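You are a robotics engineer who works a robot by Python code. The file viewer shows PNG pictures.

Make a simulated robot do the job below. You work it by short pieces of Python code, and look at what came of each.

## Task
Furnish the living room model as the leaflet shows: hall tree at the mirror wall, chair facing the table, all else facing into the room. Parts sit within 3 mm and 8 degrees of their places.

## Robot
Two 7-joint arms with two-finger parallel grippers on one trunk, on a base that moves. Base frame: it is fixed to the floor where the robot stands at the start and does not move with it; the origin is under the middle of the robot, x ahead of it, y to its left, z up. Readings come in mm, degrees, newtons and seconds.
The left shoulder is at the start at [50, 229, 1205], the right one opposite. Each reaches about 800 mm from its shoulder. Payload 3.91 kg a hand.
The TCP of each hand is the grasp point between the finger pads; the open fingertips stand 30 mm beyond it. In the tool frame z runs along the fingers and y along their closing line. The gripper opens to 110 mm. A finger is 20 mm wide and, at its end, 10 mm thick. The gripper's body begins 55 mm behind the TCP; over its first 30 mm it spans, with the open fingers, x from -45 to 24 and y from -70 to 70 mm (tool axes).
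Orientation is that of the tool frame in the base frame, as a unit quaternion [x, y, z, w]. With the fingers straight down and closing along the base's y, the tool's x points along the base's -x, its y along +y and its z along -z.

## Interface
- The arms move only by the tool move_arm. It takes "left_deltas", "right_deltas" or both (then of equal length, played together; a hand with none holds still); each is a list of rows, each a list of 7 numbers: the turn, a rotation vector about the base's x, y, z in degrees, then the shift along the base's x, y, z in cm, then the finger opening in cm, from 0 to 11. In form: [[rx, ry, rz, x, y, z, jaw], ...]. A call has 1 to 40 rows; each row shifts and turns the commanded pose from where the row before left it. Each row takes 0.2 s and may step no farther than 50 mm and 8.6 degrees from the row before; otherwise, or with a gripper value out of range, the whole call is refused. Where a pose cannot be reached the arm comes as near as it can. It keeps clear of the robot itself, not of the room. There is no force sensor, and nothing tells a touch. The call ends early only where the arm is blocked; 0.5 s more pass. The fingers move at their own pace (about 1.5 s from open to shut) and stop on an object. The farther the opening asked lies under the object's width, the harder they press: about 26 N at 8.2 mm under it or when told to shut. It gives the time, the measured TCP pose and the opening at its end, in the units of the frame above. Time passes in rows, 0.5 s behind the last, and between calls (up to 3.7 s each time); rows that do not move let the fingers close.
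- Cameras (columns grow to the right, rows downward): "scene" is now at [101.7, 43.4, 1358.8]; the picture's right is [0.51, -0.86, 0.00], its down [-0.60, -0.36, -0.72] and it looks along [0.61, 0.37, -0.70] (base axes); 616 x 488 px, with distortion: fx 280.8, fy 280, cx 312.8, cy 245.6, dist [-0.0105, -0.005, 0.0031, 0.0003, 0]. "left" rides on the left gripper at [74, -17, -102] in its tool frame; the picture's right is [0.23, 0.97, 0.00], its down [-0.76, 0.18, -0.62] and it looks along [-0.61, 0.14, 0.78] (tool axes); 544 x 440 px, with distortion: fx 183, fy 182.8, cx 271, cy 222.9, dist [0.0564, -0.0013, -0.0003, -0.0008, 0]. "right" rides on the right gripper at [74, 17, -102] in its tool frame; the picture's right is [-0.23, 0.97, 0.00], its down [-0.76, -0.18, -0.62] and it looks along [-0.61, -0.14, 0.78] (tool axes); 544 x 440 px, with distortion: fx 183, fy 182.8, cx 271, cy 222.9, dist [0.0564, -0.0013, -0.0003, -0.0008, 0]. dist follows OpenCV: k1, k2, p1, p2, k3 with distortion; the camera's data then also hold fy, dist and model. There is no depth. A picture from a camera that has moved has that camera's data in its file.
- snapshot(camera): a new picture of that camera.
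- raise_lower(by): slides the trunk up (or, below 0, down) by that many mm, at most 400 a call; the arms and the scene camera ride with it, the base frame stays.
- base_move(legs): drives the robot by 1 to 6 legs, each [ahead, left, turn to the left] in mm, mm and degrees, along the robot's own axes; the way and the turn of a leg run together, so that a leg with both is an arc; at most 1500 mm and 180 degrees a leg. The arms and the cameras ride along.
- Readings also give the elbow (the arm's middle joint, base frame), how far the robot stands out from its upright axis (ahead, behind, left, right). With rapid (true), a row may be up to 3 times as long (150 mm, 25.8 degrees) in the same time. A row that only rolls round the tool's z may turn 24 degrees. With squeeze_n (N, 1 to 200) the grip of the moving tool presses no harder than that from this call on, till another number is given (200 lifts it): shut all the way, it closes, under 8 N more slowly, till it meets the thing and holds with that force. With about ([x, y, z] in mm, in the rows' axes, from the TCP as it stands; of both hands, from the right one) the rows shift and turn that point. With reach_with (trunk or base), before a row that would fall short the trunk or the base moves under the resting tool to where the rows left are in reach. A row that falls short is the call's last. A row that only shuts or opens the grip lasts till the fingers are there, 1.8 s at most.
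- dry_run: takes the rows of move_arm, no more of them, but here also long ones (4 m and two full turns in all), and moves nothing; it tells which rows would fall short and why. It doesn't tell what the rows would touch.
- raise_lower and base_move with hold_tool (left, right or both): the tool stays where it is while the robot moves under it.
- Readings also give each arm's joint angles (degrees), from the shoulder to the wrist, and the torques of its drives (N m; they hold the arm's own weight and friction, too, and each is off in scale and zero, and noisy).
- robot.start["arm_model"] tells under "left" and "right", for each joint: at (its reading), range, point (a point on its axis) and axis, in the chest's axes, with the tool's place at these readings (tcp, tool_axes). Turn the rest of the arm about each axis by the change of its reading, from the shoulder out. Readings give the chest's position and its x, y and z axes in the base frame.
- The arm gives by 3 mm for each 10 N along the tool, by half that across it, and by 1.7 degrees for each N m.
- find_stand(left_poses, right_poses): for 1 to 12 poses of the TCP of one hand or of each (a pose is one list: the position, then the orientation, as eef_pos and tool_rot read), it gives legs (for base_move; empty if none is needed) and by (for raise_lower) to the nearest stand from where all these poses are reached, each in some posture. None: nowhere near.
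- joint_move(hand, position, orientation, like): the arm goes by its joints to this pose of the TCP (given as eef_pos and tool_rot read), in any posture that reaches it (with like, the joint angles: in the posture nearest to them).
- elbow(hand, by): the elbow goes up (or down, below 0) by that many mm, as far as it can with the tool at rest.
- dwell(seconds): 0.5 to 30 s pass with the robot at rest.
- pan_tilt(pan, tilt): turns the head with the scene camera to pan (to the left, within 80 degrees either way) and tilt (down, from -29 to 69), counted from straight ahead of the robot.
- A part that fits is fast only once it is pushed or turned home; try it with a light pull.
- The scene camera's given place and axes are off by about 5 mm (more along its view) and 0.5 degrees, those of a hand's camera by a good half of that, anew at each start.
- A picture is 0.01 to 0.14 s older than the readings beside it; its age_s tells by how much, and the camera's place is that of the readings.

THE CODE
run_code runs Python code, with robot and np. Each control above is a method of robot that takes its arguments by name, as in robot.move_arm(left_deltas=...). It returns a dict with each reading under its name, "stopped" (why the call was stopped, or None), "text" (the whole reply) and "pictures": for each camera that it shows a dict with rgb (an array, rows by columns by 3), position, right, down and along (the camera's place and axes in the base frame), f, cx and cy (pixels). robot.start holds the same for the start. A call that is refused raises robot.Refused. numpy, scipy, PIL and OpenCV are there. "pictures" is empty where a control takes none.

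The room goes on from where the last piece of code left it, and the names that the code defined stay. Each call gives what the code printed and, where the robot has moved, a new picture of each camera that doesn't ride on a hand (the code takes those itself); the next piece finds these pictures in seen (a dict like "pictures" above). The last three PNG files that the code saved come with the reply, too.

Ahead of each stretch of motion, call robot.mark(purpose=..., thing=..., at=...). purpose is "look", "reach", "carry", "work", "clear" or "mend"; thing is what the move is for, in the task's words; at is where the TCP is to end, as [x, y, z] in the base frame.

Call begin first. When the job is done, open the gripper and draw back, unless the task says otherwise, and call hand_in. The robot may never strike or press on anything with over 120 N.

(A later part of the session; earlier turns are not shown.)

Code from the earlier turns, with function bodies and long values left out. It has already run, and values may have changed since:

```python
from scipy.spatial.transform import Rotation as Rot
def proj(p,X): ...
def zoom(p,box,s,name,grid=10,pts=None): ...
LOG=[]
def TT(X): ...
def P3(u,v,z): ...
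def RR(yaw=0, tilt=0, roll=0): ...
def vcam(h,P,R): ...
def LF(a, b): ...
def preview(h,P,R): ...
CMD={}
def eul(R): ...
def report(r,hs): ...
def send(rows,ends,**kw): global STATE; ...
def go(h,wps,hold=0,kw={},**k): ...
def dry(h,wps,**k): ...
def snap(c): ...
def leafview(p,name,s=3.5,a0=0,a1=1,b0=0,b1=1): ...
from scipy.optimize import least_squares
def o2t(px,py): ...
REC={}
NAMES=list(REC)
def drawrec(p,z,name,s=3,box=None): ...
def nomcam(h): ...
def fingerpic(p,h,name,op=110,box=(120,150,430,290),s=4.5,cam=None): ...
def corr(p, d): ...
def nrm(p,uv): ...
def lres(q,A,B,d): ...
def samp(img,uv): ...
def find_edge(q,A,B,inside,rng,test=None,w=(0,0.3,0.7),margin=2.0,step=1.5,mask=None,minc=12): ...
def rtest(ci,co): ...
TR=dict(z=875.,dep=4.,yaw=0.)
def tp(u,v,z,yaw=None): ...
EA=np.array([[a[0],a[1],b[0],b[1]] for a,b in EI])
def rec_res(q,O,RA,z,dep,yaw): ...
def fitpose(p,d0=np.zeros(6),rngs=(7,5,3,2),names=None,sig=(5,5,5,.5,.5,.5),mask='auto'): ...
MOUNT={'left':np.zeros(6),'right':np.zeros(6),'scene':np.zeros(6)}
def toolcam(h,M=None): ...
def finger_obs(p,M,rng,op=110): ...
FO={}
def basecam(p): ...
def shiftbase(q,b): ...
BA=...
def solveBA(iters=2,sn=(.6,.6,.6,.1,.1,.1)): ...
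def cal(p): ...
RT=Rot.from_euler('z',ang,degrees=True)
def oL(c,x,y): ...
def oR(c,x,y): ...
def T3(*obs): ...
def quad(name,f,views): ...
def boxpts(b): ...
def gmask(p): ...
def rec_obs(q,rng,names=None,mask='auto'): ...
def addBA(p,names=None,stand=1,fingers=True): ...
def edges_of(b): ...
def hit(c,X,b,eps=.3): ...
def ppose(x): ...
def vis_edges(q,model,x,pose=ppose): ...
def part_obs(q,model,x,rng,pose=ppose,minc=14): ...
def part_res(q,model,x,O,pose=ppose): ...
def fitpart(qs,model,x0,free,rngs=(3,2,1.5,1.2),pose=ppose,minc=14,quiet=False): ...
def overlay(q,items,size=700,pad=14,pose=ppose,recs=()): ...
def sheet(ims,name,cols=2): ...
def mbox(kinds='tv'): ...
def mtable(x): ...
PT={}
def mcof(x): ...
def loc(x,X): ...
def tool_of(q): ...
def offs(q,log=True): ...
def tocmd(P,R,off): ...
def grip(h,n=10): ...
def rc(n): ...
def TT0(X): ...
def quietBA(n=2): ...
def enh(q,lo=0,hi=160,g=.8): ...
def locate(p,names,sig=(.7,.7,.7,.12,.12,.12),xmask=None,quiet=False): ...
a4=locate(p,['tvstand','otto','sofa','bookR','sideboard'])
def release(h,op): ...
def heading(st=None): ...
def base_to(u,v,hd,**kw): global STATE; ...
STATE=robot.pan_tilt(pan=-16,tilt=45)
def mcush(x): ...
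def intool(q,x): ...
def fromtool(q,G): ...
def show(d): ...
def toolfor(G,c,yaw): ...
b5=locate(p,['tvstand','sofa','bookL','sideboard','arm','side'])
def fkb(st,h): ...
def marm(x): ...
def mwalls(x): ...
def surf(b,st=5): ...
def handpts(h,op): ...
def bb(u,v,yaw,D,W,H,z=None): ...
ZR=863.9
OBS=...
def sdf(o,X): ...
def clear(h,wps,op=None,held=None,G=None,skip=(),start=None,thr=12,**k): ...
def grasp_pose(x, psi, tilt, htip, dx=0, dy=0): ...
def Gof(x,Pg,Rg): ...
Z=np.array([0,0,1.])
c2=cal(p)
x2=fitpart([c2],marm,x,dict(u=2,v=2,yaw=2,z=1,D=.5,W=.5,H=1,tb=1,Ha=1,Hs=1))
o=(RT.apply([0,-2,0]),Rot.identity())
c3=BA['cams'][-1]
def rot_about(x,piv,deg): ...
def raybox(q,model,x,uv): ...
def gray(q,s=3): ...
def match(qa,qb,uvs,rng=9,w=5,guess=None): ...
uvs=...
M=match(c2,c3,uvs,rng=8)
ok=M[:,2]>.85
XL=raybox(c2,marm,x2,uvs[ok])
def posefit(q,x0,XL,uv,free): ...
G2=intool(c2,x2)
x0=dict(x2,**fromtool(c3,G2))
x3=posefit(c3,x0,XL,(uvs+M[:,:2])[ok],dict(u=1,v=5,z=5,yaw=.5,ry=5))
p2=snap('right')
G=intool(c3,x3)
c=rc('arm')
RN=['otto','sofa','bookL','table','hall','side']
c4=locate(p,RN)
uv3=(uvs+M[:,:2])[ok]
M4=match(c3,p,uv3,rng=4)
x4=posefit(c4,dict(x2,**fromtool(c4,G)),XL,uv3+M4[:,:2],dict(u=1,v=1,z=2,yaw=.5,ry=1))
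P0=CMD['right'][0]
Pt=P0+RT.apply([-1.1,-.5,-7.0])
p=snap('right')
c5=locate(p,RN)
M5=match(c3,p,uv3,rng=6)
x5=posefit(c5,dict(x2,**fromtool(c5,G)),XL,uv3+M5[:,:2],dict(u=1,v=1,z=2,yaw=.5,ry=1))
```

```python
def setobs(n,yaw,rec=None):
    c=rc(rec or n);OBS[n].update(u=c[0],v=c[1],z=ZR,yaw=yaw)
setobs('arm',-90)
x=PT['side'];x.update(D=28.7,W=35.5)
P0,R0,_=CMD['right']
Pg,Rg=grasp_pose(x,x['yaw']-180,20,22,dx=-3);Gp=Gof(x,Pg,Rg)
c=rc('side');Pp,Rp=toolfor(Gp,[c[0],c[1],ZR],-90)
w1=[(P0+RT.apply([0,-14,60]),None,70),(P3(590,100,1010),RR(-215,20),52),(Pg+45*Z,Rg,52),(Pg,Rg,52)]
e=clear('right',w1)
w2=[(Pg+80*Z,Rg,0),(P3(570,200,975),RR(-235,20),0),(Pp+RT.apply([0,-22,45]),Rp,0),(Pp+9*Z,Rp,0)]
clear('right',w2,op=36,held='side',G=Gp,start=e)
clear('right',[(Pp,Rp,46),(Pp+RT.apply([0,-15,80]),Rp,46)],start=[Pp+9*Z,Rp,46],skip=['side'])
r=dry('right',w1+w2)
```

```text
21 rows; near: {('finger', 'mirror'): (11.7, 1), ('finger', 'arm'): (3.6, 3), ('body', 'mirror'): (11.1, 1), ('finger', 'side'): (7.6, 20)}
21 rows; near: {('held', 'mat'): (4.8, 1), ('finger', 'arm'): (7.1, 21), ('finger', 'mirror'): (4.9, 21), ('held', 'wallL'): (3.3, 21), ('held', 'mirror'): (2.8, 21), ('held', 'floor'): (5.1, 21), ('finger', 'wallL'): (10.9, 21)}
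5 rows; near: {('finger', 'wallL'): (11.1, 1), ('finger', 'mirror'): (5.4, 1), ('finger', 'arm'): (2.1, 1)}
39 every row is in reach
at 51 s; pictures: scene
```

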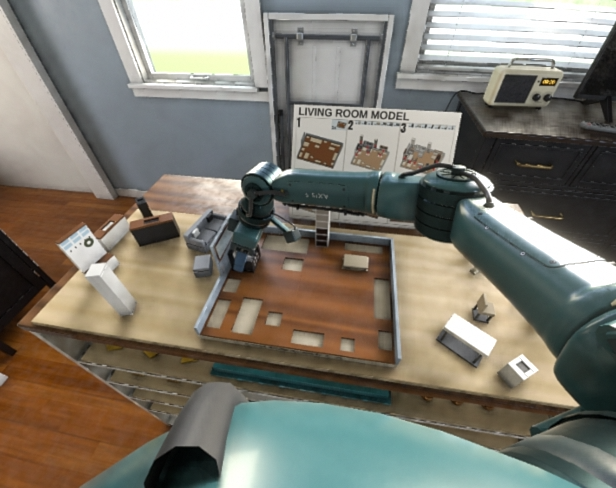

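```python
Pg,Rg=grasp_pose(x,x['yaw']-180,20,25,dx=0)
robot.mark(purpose="clear",thing="armchair",at=list(P0+RT.apply([0,-18,75])))
release('right',70)
robot.mark(purpose="reach",thing="side table",at=list(Pg))
w=[(P0+RT.apply([0,-18,75]),None,70),(P3(570,100,1010),RR(-215,20),54),(Pg+42*Z-o[0],Rg,54)]
clear('right',w,rad=25)
go('right',w,rad=25)
p=snap('right');d1=cal(p);off=offs(d1)
zoom(p,(20,0,544,280),3,'a.png',grid=20)
x=fitpart([d1],mbox('Tvb'),PT['side'],dict(u=3,v=3,yaw=3,D=1,W=1,H=1),minc=8)
sheet([overlay(d1,[(mbox('Tvb'),x)],900)],'b.png')
```

```text
right cmd [679.4 386.4 909.9] [89.84 20.09  0.23] | got [679.4 384.5 910.2] [90.01 20.01  0.37] open 69.3 q [76.1, 14.2, -89.3, 66.6, -96.5, 62.7, 166.8]
t 51.6 chest z 1207.2 stopped: None
20 rows; near: {('finger', 'mirror'): (11.7, 1), ('finger', 'arm'): (5.7, 1), ('body', 'mirror'): (11.2, 1)}
right cmd [ 517.  -137.8  945.1] [-145.32   20.      0.  ] | got [ 517.4 -141.2  945.1] [-1.4506e+02  2.0050e+01 -9.0000e-02] open 53.6 q [71.1, 101.0, -92.1, 132.5, -93.8, 90.9, 22.4]
t 55.9 chest z 1207.0 stopped: None
true [ 517.3 -141.2  945.7] [-1.4507e+02  2.0000e+01 -6.0000e-02] true-cmd [ 0.31 -3.45  0.6 ] [0.05 0.03 0.23]
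{'u': (504.6, 0.2), 'v': (-146.7, 0.1), 'yaw': (34.1, 0.4), 'D': (30.7, 0.3), 'W': (36.4, 0.2), 'H': (40.6, 0.3)} [(137, 0.17)]
at 56 s; pictures: scene, a.png, b.png
```

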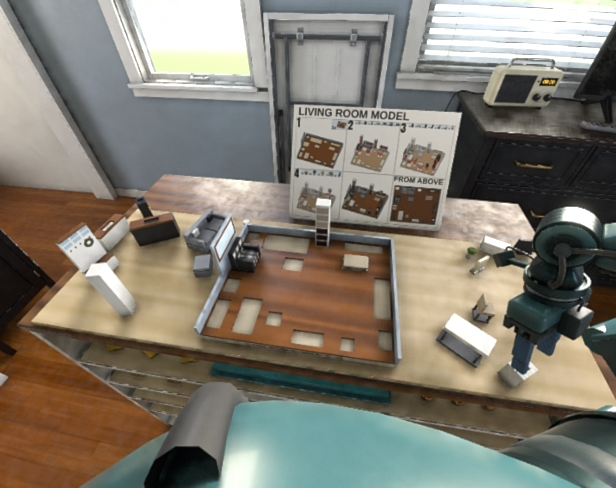

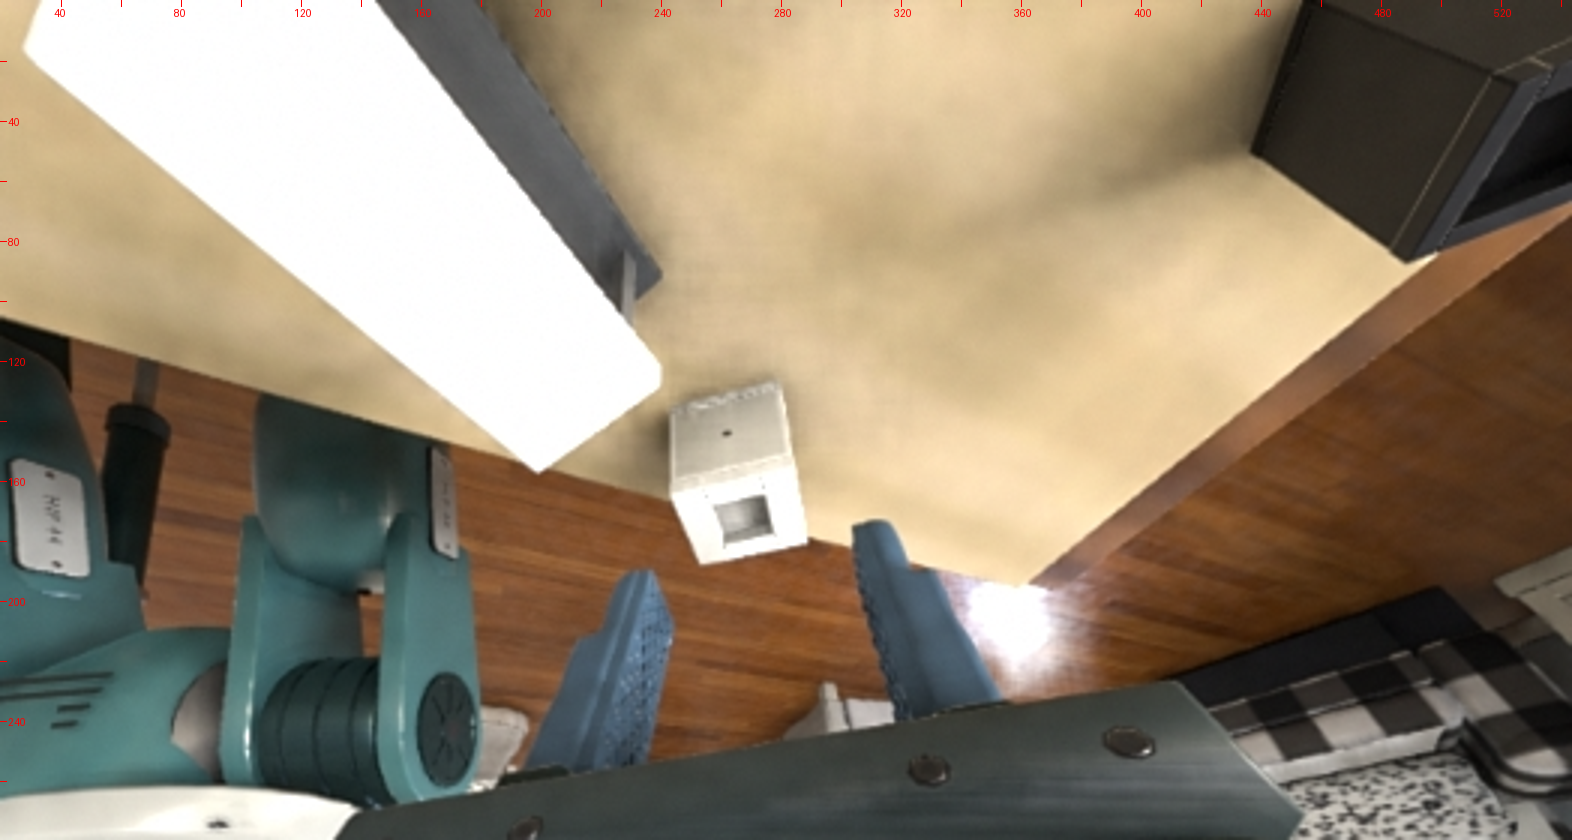

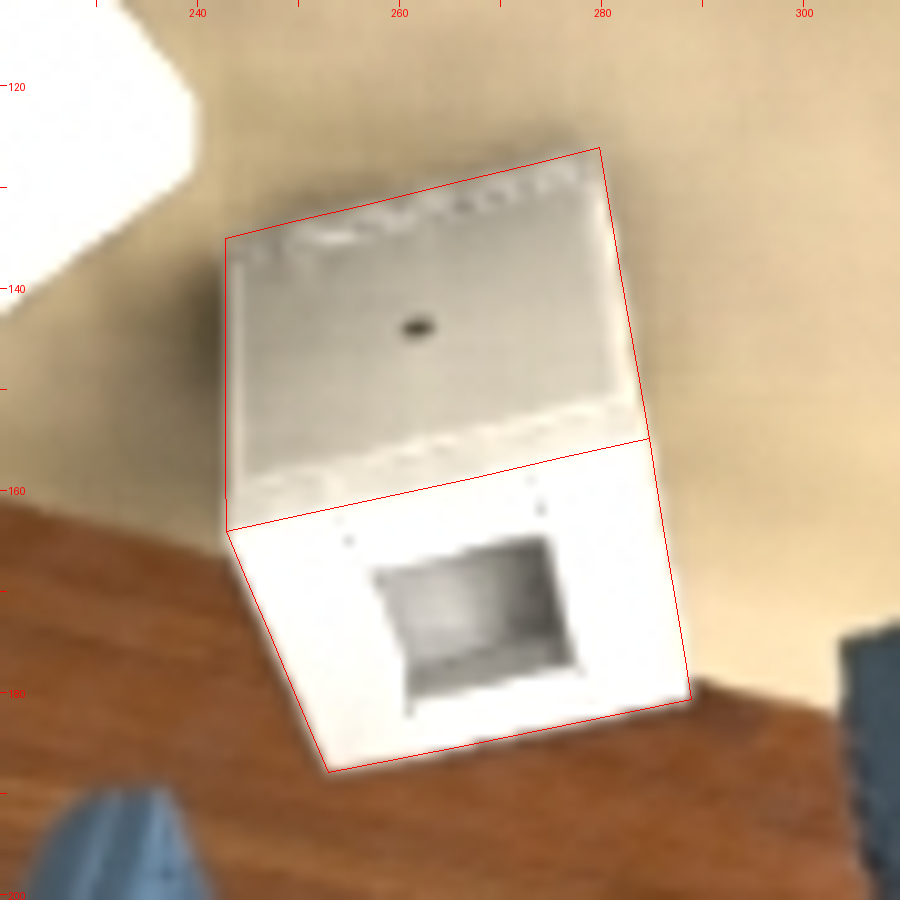

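```python
FD={'left':np.zeros(3),'right':np.zeros(3)};EB=np.zeros(4)
SG=np.array([1,-1,-1,1.])
def rec_res(q,O,RA,z,dep,yaw,eb=None):
    eb=EB if eb is None else eb
    i=O[:,0].astype(int);e=O[:,1].astype(int);E=EA[e];zz=z-dep*O[:,2]
    r=lres(q,tp(RA[i,E[:,0]],RA[i,E[:,1]],zz,yaw),tp(RA[i,E[:,2]],RA[i,E[:,3]],zz,yaw),O[:,3:])
    return r*SG[e]-eb[O[:,2].astype(int)+2*(q['cam']=='scene')]
def solveBA(iters=2,sn=(.6,.6,.6,.1,.1,.1)):
    n=len(BA['pics'])
    def unpack(x):
        M={'left':x[0:6],'right':x[6:12],'scene':x[12:18]}
        return M,x[18:21],x[21],x[22],x[23],x[24:84].reshape(15,4),x[94:].reshape(n,6),{'left':x[84:87],'right':x[87:90]},x[90:94]
    def cam(i,M,b,N):
        p=BA['pics'][i];q=corr(p,M[p['cam']]+N[i])
        return shiftbase(q,b) if BA['stand'][i]==0 else q
    R0=np.array([REC[k] for k in NAMES])
    def f(x):
        M,b,z,dep,yaw,RA,N,fd,eb=unpack(x);r=[]
        for i in range(n):
            O=BA['obs'][i]
            if len(O): r.append(rec_res(cam(i,M,b,N),O,RA,z,dep,yaw,eb)/.25)
        for h in FO: O=FO[h];r.append(lres(toolcam(h,M[h]),O[:,:3]+fd[h],O[:,3:6]+fd[h],O[:,6:])/.3)
        r=np.concatenate(r);r=np.sign(r)*np.sqrt(2*(np.sqrt(1+r*r)-1))*.4
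        return np.r_[r,M['left']/[2,2,3,.3,.3,.3],M['right']/[2,2,3,.3,.3,.3],M['scene']/[4,4,6,.5,.5,.5],b/[2,2,.3],(N/np.array(sn)).ravel(),(RA-R0).ravel()/10,(fd['left']+fd['right'])/2/[2,.4,1],(fd['left']-fd['right'])/.5,eb/.5,(dep-4)/.3]
    x=np.r_[MOUNT['left'],MOUNT['right'],MOUNT['scene'],BA['b'],TR['z'],TR['dep'],TR['yaw'],R0.ravel(),FD['left'],FD['right'],EB,np.ravel(BA['noise'])]
    for it in range(iters):
        s=least_squares(f,x,max_nfev=25);x=s.x
        M,b,z,dep,yaw,RA,N,fd,eb=unpack(x);MOUNT.update(M);FD.update(fd);EB[:]=eb;BA['b']=b;BA['noise']=list(N);TR.update(z=z,dep=dep,yaw=yaw)
        for k,r in zip(NAMES,RA): REC[k]=r
        BA['cams']=[cam(i,M,b,N) for i in range(n)]
        if it<iters-1: BA['obs']=[rec_obs(q,1.5,q.get('names')) for q in BA['cams']]
    for k in M: print(k,M[k].round(2))
    print('b',b.round(2),{k:round(float(v),2) for k,v in TR.items()},'fd',fd['left'].round(2),fd['right'].round(2),'eb',eb.round(2))
    for i,q in enumerate(BA['cams']): print(q['cam'],q['id'],N[i].round(2),len(BA['obs'][i]),np.median(abs(rec_res(q,BA['obs'][i],RA,z,dep,yaw))).round(2))
    for k in NAMES: r=REC[k];print(k,r.round(1),'c',r[:2].mean().round(1),r[2:].mean().round(1),'size',round(r[1]-r[0],1),round(r[3]-r[2],1))
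addBA(LOG[b5['id']],['tvstand','sofa','bookL','sideboard','arm','side'],fingers=False)
addBA(LOG[c4['id']],RN,fingers=False)
addBA(LOG[a4['id']],['tvstand','otto','sofa','bookR','sideboard'],fingers=False)
solveBA(2)
d1=cal(LOG[d1['id']]);off=offs(d1)
x=fitpart([d1],mbox('Tvb'),x,dict(u=3,v=3,yaw=3,D=1,W=1,H=1),minc=8)
```

```text
pre [-0.48 -2.02 -0.48 -0.1   0.03  0.05] 245 0.09
pre [-0.6  -2.41 -1.71  0.06 -0.07  0.11] 309 0.1
pre [-0.05 -0.98 -0.23  0.04  0.01 -0.03] 212 0.1
left [ 1.46 -1.03  3.58  0.    0.23  0.01]
right [-0.63  0.19 -2.94 -0.44  0.01 -0.01]
scene [ 4.36 -0.66  0.   -0.28  0.    0.35]
b [ 0.42  0.52 -0.04] {'z': 868.49, 'dep': 4.27, 'yaw': 0.06} fd [ 1.97  0.09 -0.94] [ 2.01  0.17 -0.98] eb [0.1  0.09 0.04 0.15]
scene 0 [ 0.03  0.22 -0.32 -0.01 -0.   -0.01] 331 0.11
left 1 [-0.01  0.1   0.16 -0.03  0.01  0.03] 215 0.1
right 2 [ 0.27  0.04  0.13 -0.02 -0.03 -0.03] 391 0.09
scene 7 [ 0.04 -0.09  0.39 -0.   -0.    0.01] 578 0.11
left 4 [ 0.19 -0.14 -0.13  0.    0.02 -0.01] 370 0.08
right 5 [-0.08  0.52 -0.01 -0.1   0.04 -0.03] 646 0.13
right 8 [-0.14 -0.01  0.1  -0.02  0.01  0.04] 181 0.08
right 10 [ 0.23  0.19 -0.36  0.03  0.01  0.04] 234 0.08
right 17 [-0.41  0.43 -0.47  0.    0.    0.03] 255 0.08
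scene 16 [ 0.03 -0.15 -0.07  0.    0.    0.01] 514 0.1
right 24 [ 0.46  0.11 -0.11 -0.   -0.01  0.01] 315 0.07
right 19 [-0.22 -0.33  0.43 -0.01  0.01  0.04] 245 0.08
right 27 [-0.02 -0.82 -0.5   0.03 -0.04  0.05] 308 0.07
right 11 [ 0.07 -0.13  0.37  0.01 -0.01 -0.03] 212 0.09
bookL [754.9 780.8 384.2 415.3] c 767.8 399.7 size 25.9 31.1
sofa [726.  781.2 255.2 368.3] c 753.6 311.8 size 55.1 113.1
bookR [754.7 780.7 207.  238.4] c 767.7 222.7 size 25.9 31.5
sideboard [752.6 780.6  75.  166.5] c 766.6 120.7 size 28.0 91.5
coffee [690.9 730.2 110.2 167.6] c 710.5 138.9 size 39.3 57.5
otto [669.9 707.3 258.4 303.6] c 688.6 281.0 size 37.4 45.2
arm [649.1 708.2 362.1 415.5] c 678.6 388.8 size 59.1 53.5
side [592.1 629.4 384.7 415.4] c 610.8 400.1 size 37.3 30.7
hall [508.2 573.2 386.6 415.5] c 540.7 401.1 size 65.0 29.0
table [505.2 584.1 322.4 363.5] c 544.7 342.9 size 78.9 41.2
chair [530.1 558.9 274.3 303.6] c 544.5 288.9 size 28.8 29.3
bench [501.1 528.  188.  246.5] c 514.5 217.3 size 26.9 58.5
pstand [501.1 525.8 131.3 155.5] c 513.4 143.4 size 24.8 24.2
endt [514.3 551.2  61.7  86.9] c 532.7 74.3 size 37.0 25.1
tvstand [576.  677.2  61.9  95.3] c 626.6 78.6 size 101.1 33.4
true [ 517.3 -141.2  945.7] [-1.4507e+02  2.0000e+01 -6.0000e-02] true-cmd [ 0.31 -3.45  0.6 ] [0.05 0.03 0.23]
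{'u': (505.7, 0.2), 'v': (-146.1, 0.1), 'yaw': (34.1, 0.4), 'D': (31.3, 0.3), 'W': (36.6, 0.2), 'H': (40.0, 0.3)} [(137, 0.16)]
at 56 s; pictures: none, as the robot has not moved
```

```python
ZR=TR['z']-4.2;ZM=ZR-14
x=fitpart([d1],mbox('Tvb'),dict(x,z=ZM,D=30.2,H=41),dict(u=3,v=3,yaw=3,W=1,H=1),minc=8);PT['side']=x
Pg,Rg=grasp_pose(x,x['yaw']-180,20,25,dx=-1.5);Gp=Gof(x,Pg,Rg)
Pc,Rc=tocmd(Pg,Rg,off)
robot.mark(purpose="reach",thing="side table",at=list(Pg))
go('right',[(Pc+28*Z,Rc,50),(Pc,Rc,50)],vmax=22,rad=6)
grip('right',22)
p=snap('right');d2=cal(p);offs(d2,False)
x2=fitpart([d2],mbox('Tvb'),x,dict(u=2,v=2,yaw=2,z=.7,D=1,W=1,H=1),minc=8)
sheet([overlay(d2,[(mbox('Tvb'),x2)],900)],'a.png')
G=intool(d2,x2);print(G[0].round(2),Gp[0].round(2),TT(fkb(STATE,'right')[0]))
```

```text
{'u': (506.4, 0.2), 'v': (-145.7, 0.1), 'yaw': (34.1, 0.5), 'W': (36.4, 0.2), 'H': (40.7, 0.2)} [(137, 0.17)]
right cmd [ 513.4 -137.3  902.9] [-1.4612e+02  2.0000e+01  6.0000e-02] | got [ 514.2 -140.5  902.4] [-145.93   19.57    0.15] open 50.6 q [66.4, 97.9, -96.7, 130.1, -99.3, 83.0, 24.6]
t 57.2 chest z 1207.0 stopped: None
right cmd [ 513.4 -137.3  902.9] [-1.4612e+02  2.0000e+01  6.0000e-02] | got [ 514.3 -140.6  902.4] [-145.93   19.57    0.15] open 35.4 q [66.3, 97.9, -96.7, 130.0, -99.3, 83.0, 24.6]
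t 58.2 chest z 1207.0 stopped: None
true [ 514.2 -139.9  903.1] [-145.91   19.61    0.16] true-cmd [ 0.86 -2.57  0.2 ] [ 0.14 -0.38  0.24]
{'u': (506.5, 0.6), 'v': (-145.1, 0.3), 'yaw': (34.5, 0.6), 'z': (850.3, 0.6), 'D': (30.1, 0.4), 'W': (36.6, 0.3), 'H': (41.1, 0.3)} [(96, 0.1)]
[ 8.93 -0.21 52.82] [ 9.96  0.   52.98] [ 514.2 -140.6  903.5]
at 58 s; pictures: scene, a.png
```

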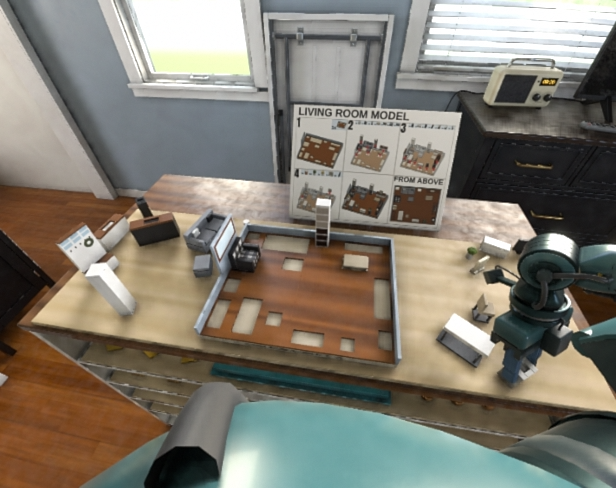

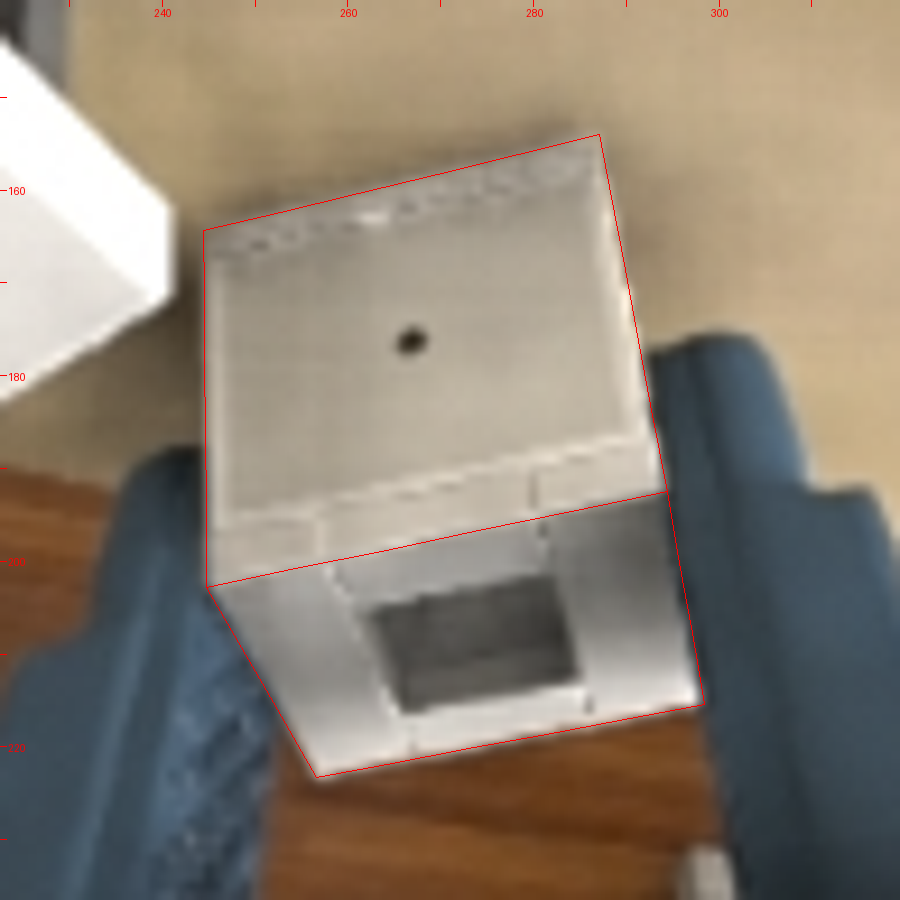

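```python
PT['side']=x2;c=rc('side');o=(RT.apply([-.7,-2.3,-.3]),Rot.identity())
Pp,Rp=tocmd(*toolfor(G,[c[0],c[1]-.7,TR['z']+5],-90+TR['yaw']),o)
robot.mark(purpose="carry",thing="side table",at=list(Pp-9*Z))
P0=CMD['right'][0]
w=[(P0+85*Z,None,0),(P3(560,200,980),RR(-235,20),0),(Pp+RT.apply([-3,-25,45]),Rp,0),(Pp,Rp,0)]
clear('right',w,op=36,held='side',G=G,rad=30)
go('right',w,rad=30,v0=.2)
p=snap('right');RN=['otto','table','hall','chair'];d3=locate(p,RN);off=offs(d3)
x0=dict(x2,**fromtool(d3,G));show(fromtool(d3,G))
x3=fitpart([d3],mbox('Tvb'),x0,dict(u=1,v=1,yaw=1,z=1),minc=8);print(c)
zoom(p,(20,0,544,280),3,'a.png',grid=20)
sheet([overlay(d3,[(mbox('Tvb'),x3)],800,recs=['side']),zoom(d3,(225,135,305,215),10,'/tmp/t.jpg')],'b.png')
```

```text
21 rows; near: {('held', 'mat'): (5.0, 1), ('held', 'wallL'): (1.2, 21), ('held', 'mirror'): (0.7, 21), ('finger', 'mirror'): (5.1, 21), ('finger', 'arm'): (7.1, 21), ('held', 'floor'): (6.0, 21)}
right cmd [611.2 392.3 926.5] [89.62 19.61  0.16] | got [610.6 389.  925.7] [ 8.999e+01  1.946e+01 -5.000e-02] open 35.2 q [51.3, 6.8, -52.5, 81.9, -131.8, 89.9, 169.6]
t 63.5 chest z 1206.8 stopped: None
loc [-0.23  0.13 -0.34 -0.1  -0.06  0.01] 166 0.11
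true [611.1 388.9 927.2] [89.93 19.51 -0.1 ] true-cmd [-0.1  -3.37  0.65] [-0.09 -0.24  0.23]
{'u': 611.39, 'v': 398.17, 'z': 874.42, 'yaw': -89.71, 'ry': -0.09, 'rx': 0.24}
{'u': (611.6, 0.2), 'v': (397.8, 0.3), 'yaw': (-89.7, 0.5), 'z': (874.4, 0.3)} [(97, 0.17)]
[610.60660879 400.0239375  864.21802543]
at 64 s; pictures: scene, a.png, b.png
```

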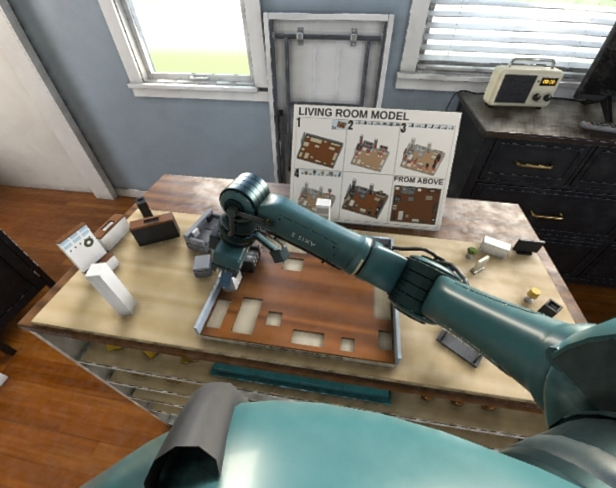

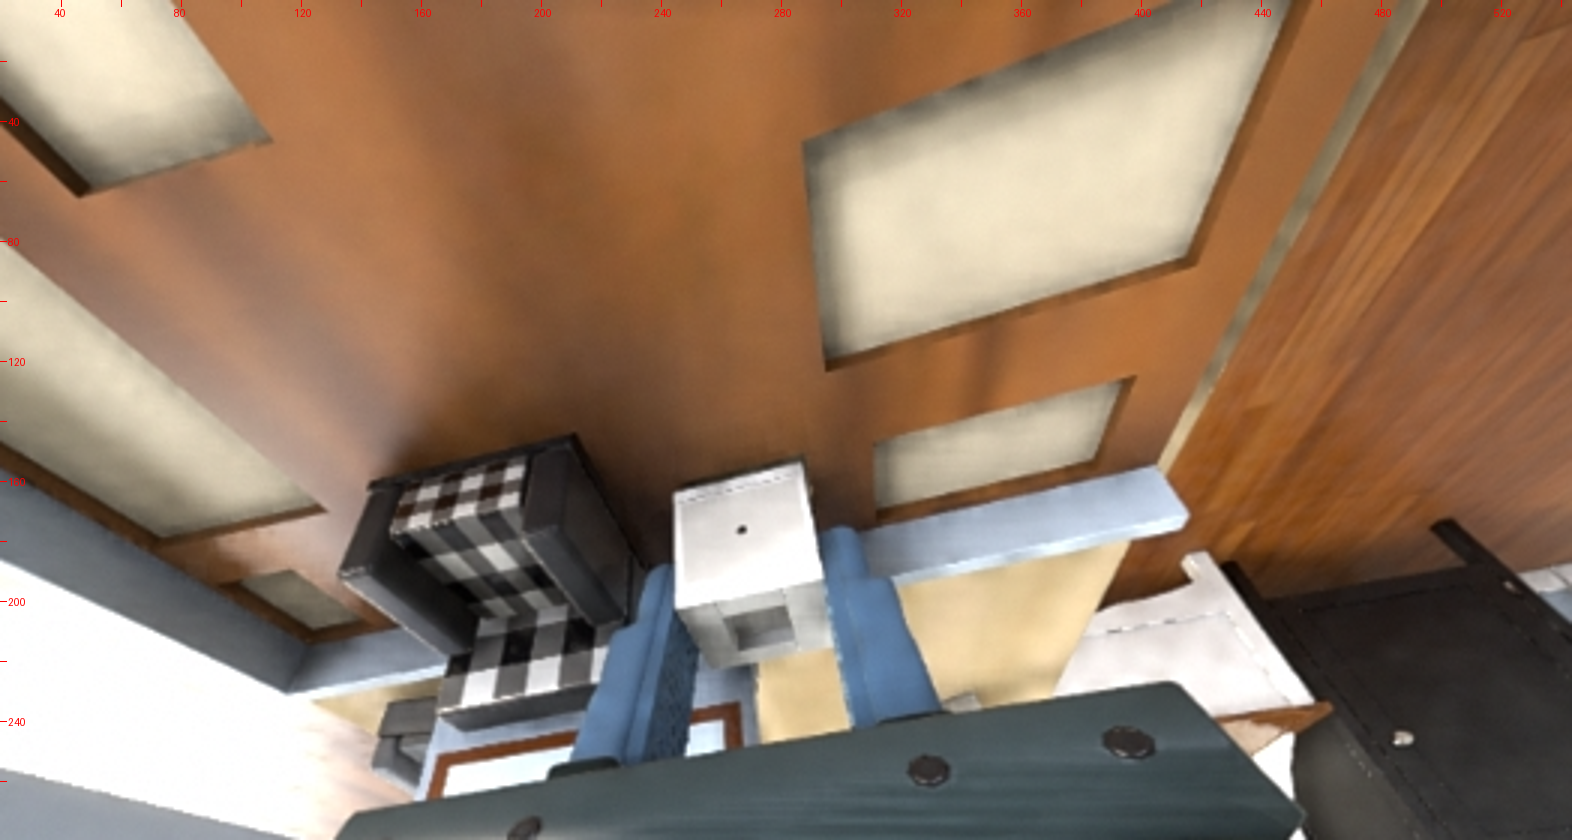

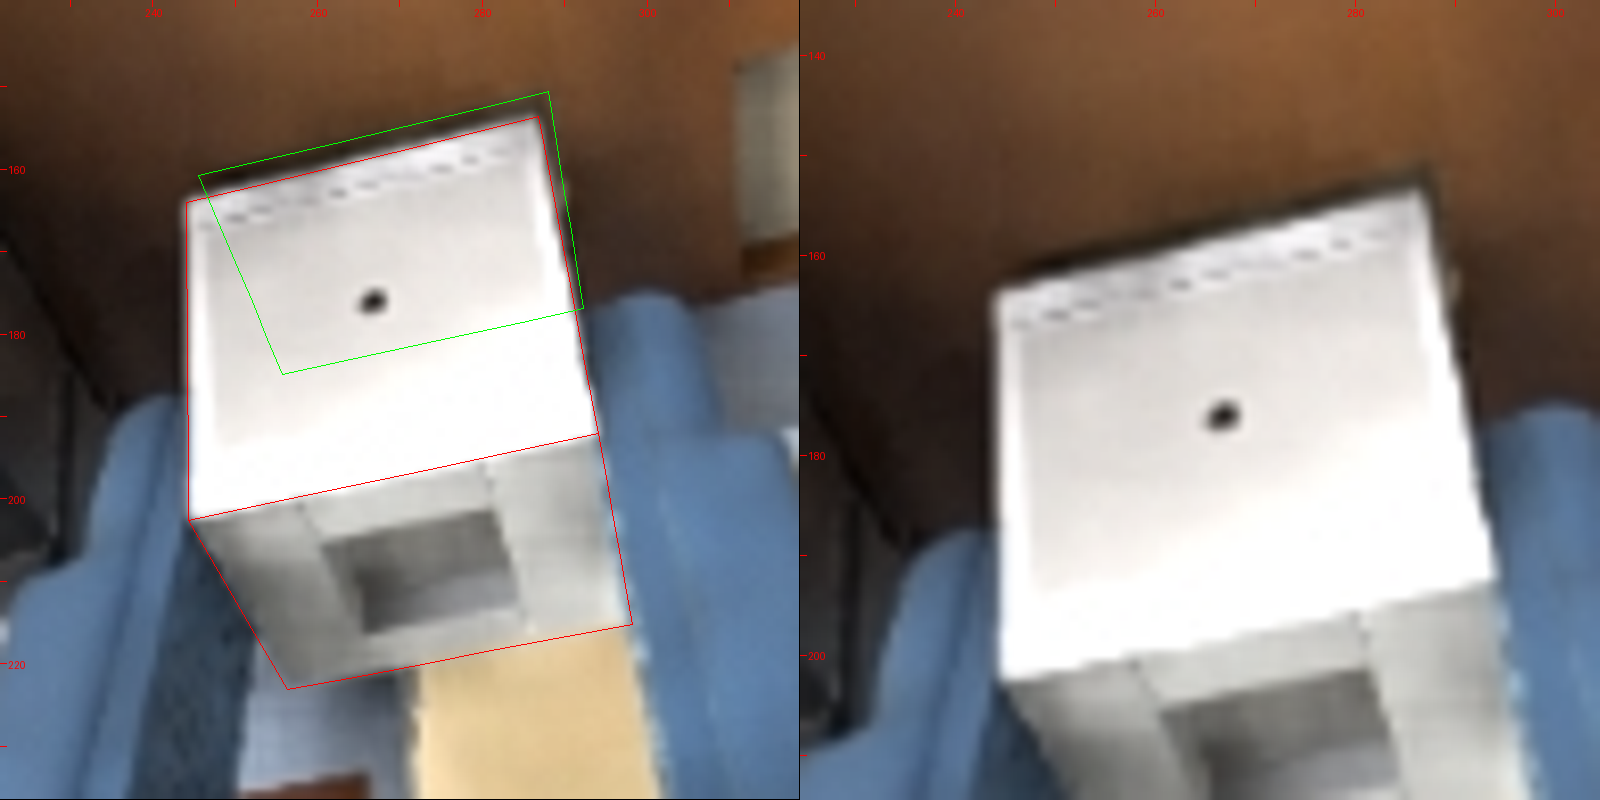

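```python
print(TT(STATE['right_elbow']))
P0=CMD['right'][0];Pt=P0+RT.apply([-.9,1.9,-10.1])
go('right',[(Pt+6.0*Z,None,0),(Pt,None,0)],vmax=4,rad=.7)
p=snap('right');d4=locate(p,RN);off=offs(d4)
show(fromtool(d4,G));x4=fitpart([d4],mbox('Tv'),dict(x2,**fromtool(d4,G)),dict(u=1,v=.3,yaw=1,z=2),minc=8);print(c)
print(match(d3,p,[(266.5,176),(262,205),(284,212)],rng=4).round(2))
sheet([overlay(d4,[(mbox('Tvb'),x4)],800,recs=['side']),zoom(d4,(225,135,305,215),10,'/tmp/t.jpg')],'b.png')
```

```text
[ 543.7   46.  1024.5]
right cmd [610.3 394.2 916.4] [89.62 19.61  0.16] | got [609.5 391.8 916.6] [90.   19.37 -0.12] open 35.2 q [50.7, 6.4, -53.1, 80.9, -132.4, 88.6, 169.3]
t 64.8 chest z 1206.8 stopped: None
loc [ 0.23  0.27 -0.53 -0.06  0.04  0.06] 142 0.11
true [609.8 391.9 917.4] [89.99 19.44 -0.  ] true-cmd [-0.5  -2.28  0.92] [-0.17 -0.15  0.31]
{'u': 610.0, 'v': 401.09, 'z': 864.58, 'yaw': -89.62, 'ry': -0.17, 'rx': 0.15}
{'u': (610.3, 0.2), 'v': (401.2, 0.3), 'yaw': (-89.6, 0.6), 'z': (864.2, 0.2)} [(72, 0.12)]
[610.60660879 400.0239375  864.21802543]
[[0.   0.   1.  ]
 [0.   0.   0.99]
 [0.   0.   0.96]]
at 65 s; pictures: scene, b.png
```

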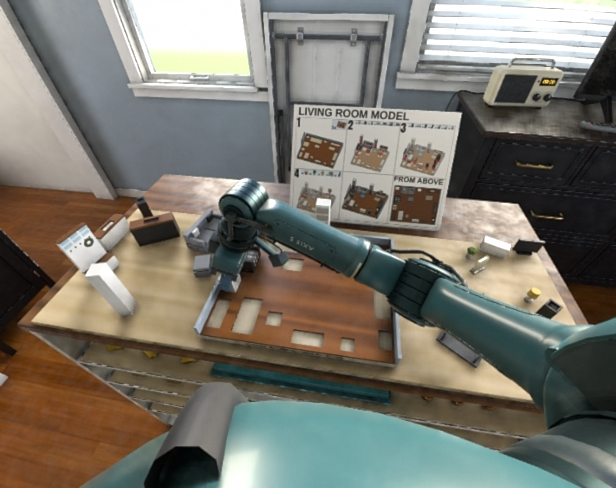

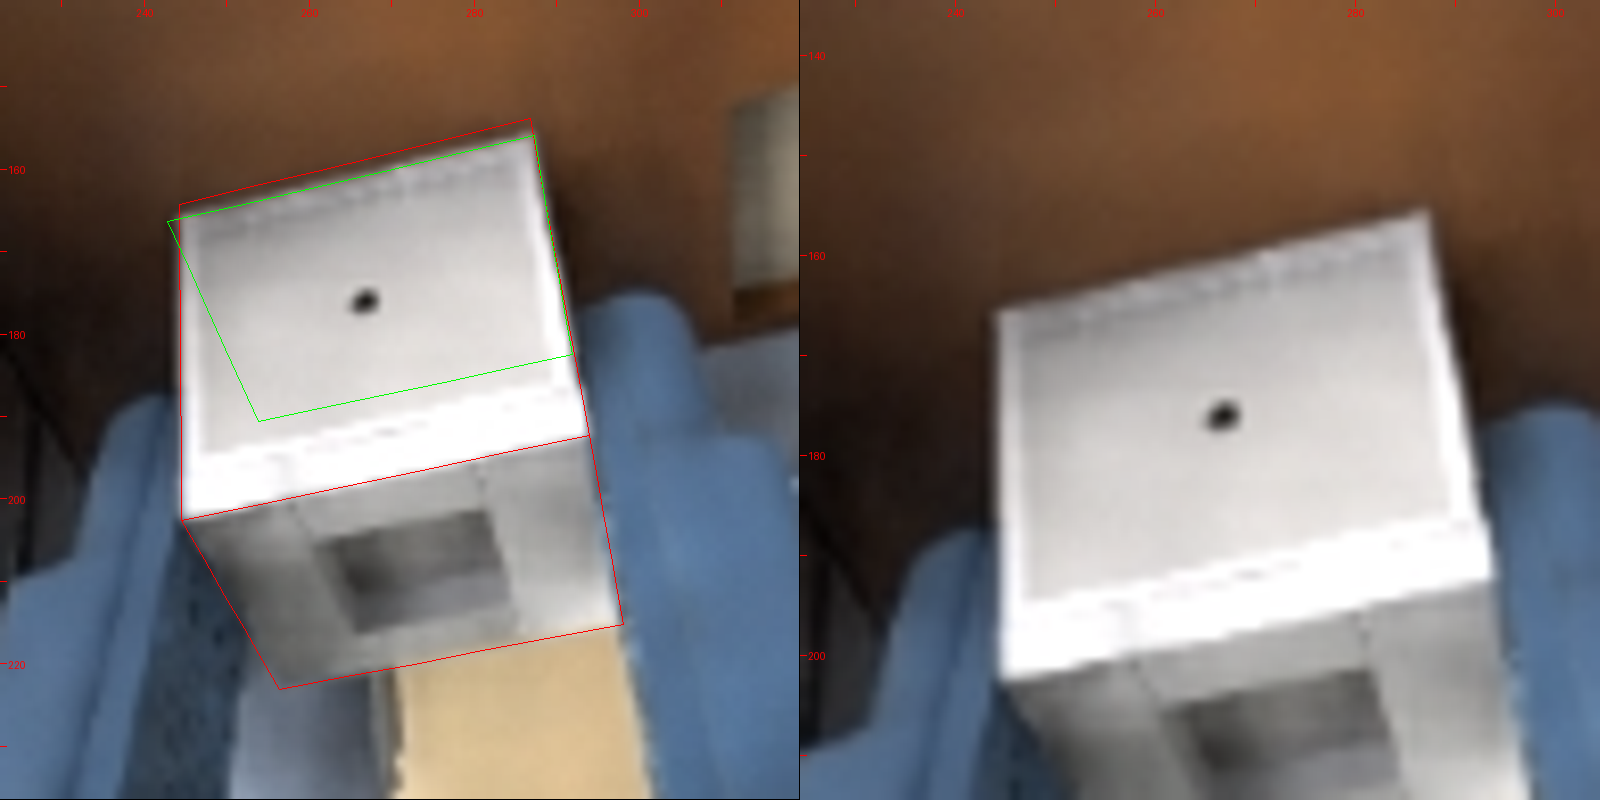

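```python
setobs('side',-90)
P0=CMD['right'][0]
w=[(P0+RT.apply([0,-20,70]),None,43),(P3(590,180,1070),RR(-160,8),70),(P3(580,-40,1090),RR(-45,0),95)]
clear('right',w,rad=25);dry('right',w,rad=25)
robot.mark(purpose="clear",thing="side table",at=list(w[-1][0]))
release('right',43)
go('right',w,rad=25)
p=snap('right');e0=cal(p);s=snap('scene');s6=locate(s,['bookL','sofa','sideboard','otto','hall','table','chair','bench','pstand'],sig=(1,1,1,.15,.15,.15))
zoom(p,(20,0,544,280),3,'a.png',grid=20);zoom(s,(190,190,410,370),6,'b.png')
```

```text
33 rows; near: {('finger', 'wallL'): (8.7, 1), ('finger', 'mirror'): (4.5, 1), ('finger', 'arm'): (4.4, 1), ('finger', 'side'): (3.1, 1)}
33 every row is in reach
right cmd [610.3 394.2 916.4] [89.62 19.61  0.16] | got [609.7 391.9 916.7] [89.89 19.2   0.5 ] open 43.2 q [50.8, 6.2, -52.9, 80.5, -132.0, 88.8, 169.1]
t 65.4 chest z 1206.8 stopped: None
right cmd [ 580.  -40. 1090.] [-45.  -0.   0.] | got [ 580.8  -44.1 1091. ] [-4.498e+01 -1.100e-01 -3.000e-02] open 95.5 q [83.1, 89.2, -66.8, 132.6, -78.8, 101.9, -65.2]
t 72.5 chest z 1208.8 stopped: None
loc [ 0.09  0.03  0.17  0.01 -0.02 -0.03] 357 0.1
at 72 s; pictures: scene, a.png, b.png
```

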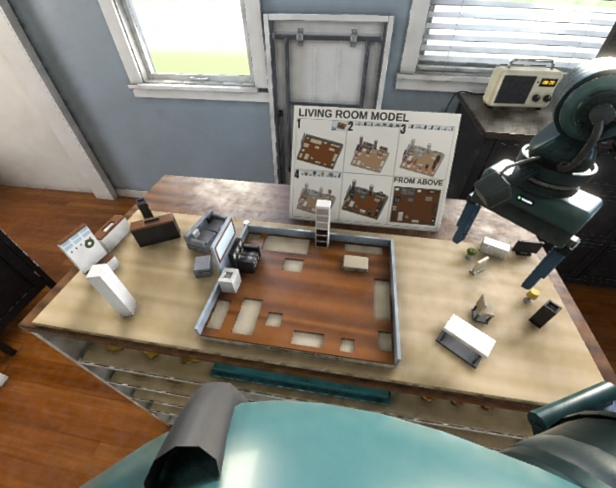

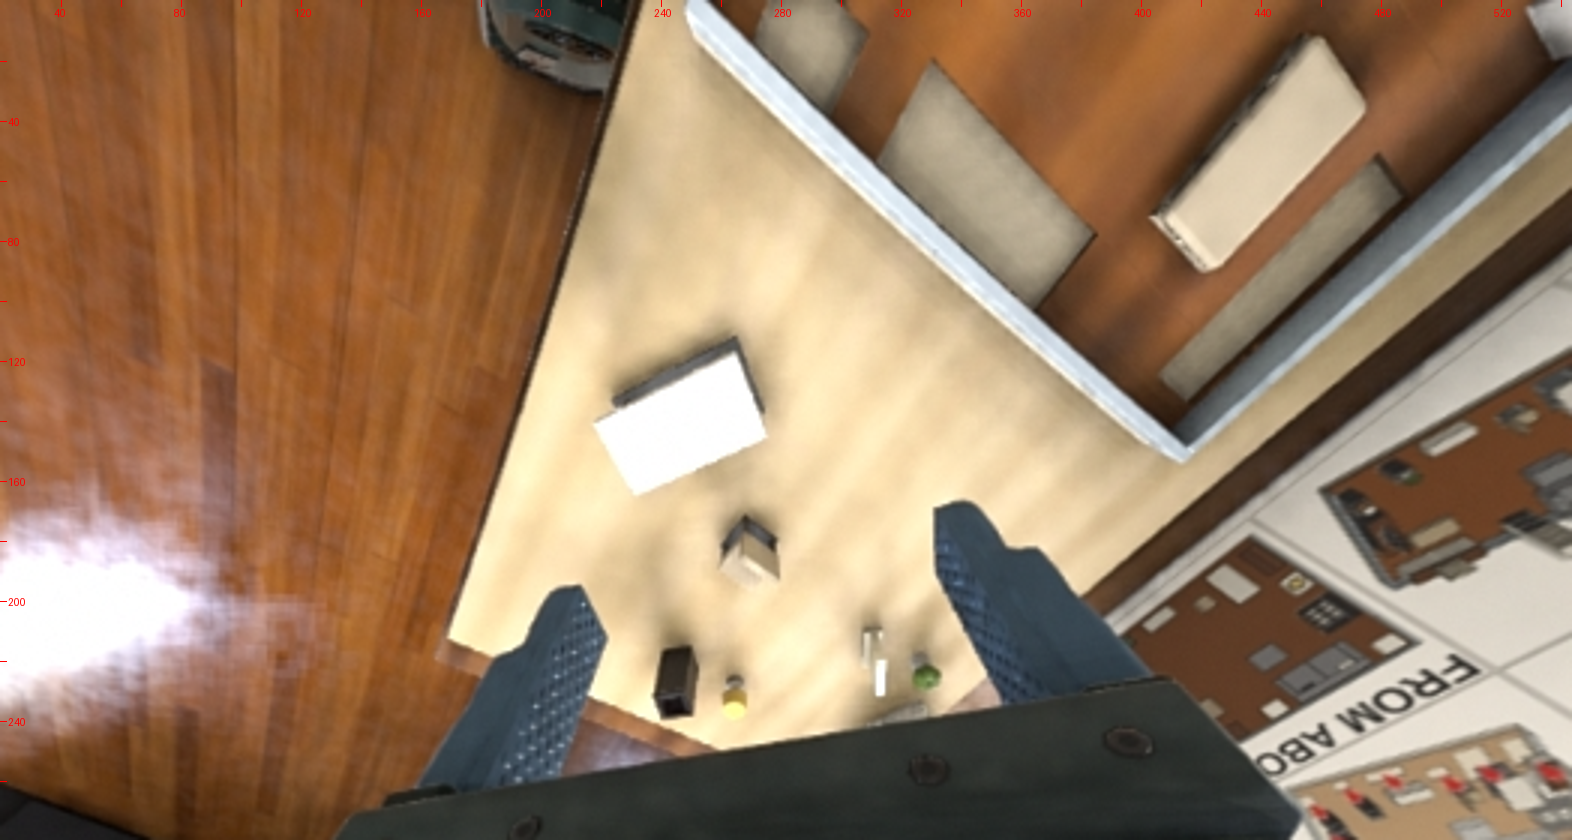

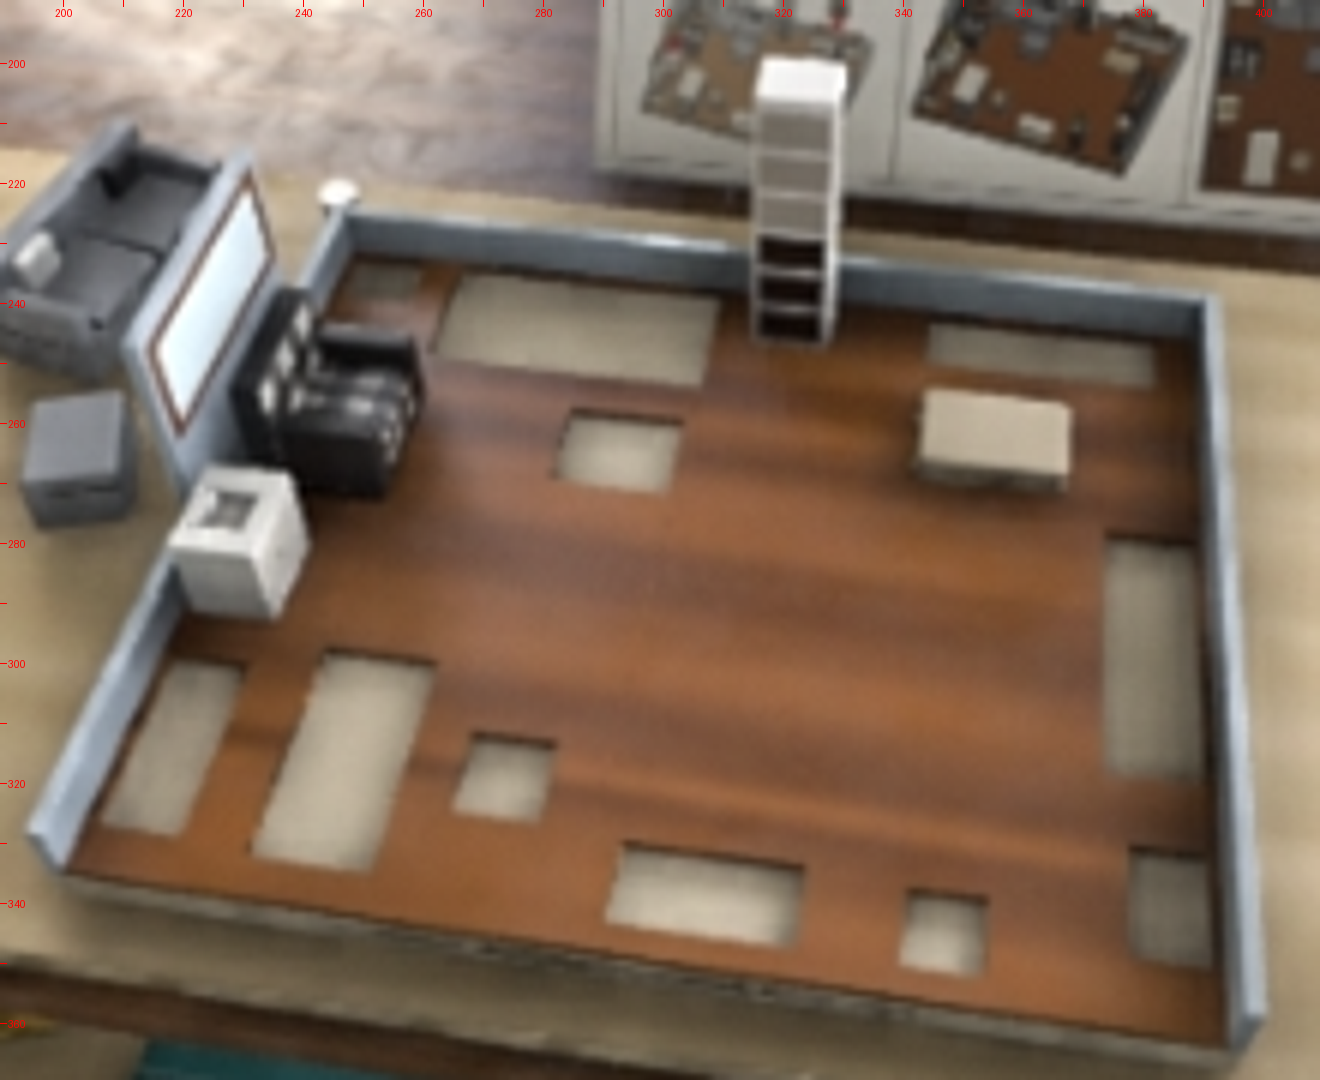

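```python
robot.mark(purpose="reach",thing="sofa",at=list(P3(765,540,915)))
base_to(164,275,-25)
STATE=robot.pan_tilt(pan=32,tilt=45)
s=snap('scene');p=snap('left')
zoom(p,(20,0,544,280),3,'a.png',grid=20);zoom(s,(40,190,280,380),6,'b.png')
```

```text
leg [ -0.5 135.  -50.1] base [164.6 275.5   0. ] -25.08
left cmd [ 594.   517.8 1138.7] [-25.19  -0.     0.  ] | got [ 592.8  519.3 1137. ] [-25.06  -0.     0.  ] open 109.8 q [30.8, 113.1, -18.0, 125.8, 114.5, -90.0, 26.0]
right cmd [ 288.9 -161.6 1090. ] [-95.2  -0.    0. ] | got [ 286.4 -164.  1091.3] [-9.521e+01 -6.000e-02  2.500e-01] open 95.5 q [83.1, 89.3, -66.8, 132.6, -78.7, 101.8, -65.3]
t 75.3 chest z 1209.0 stopped: None
at 77 s; pictures: scene, a.png, b.png
```

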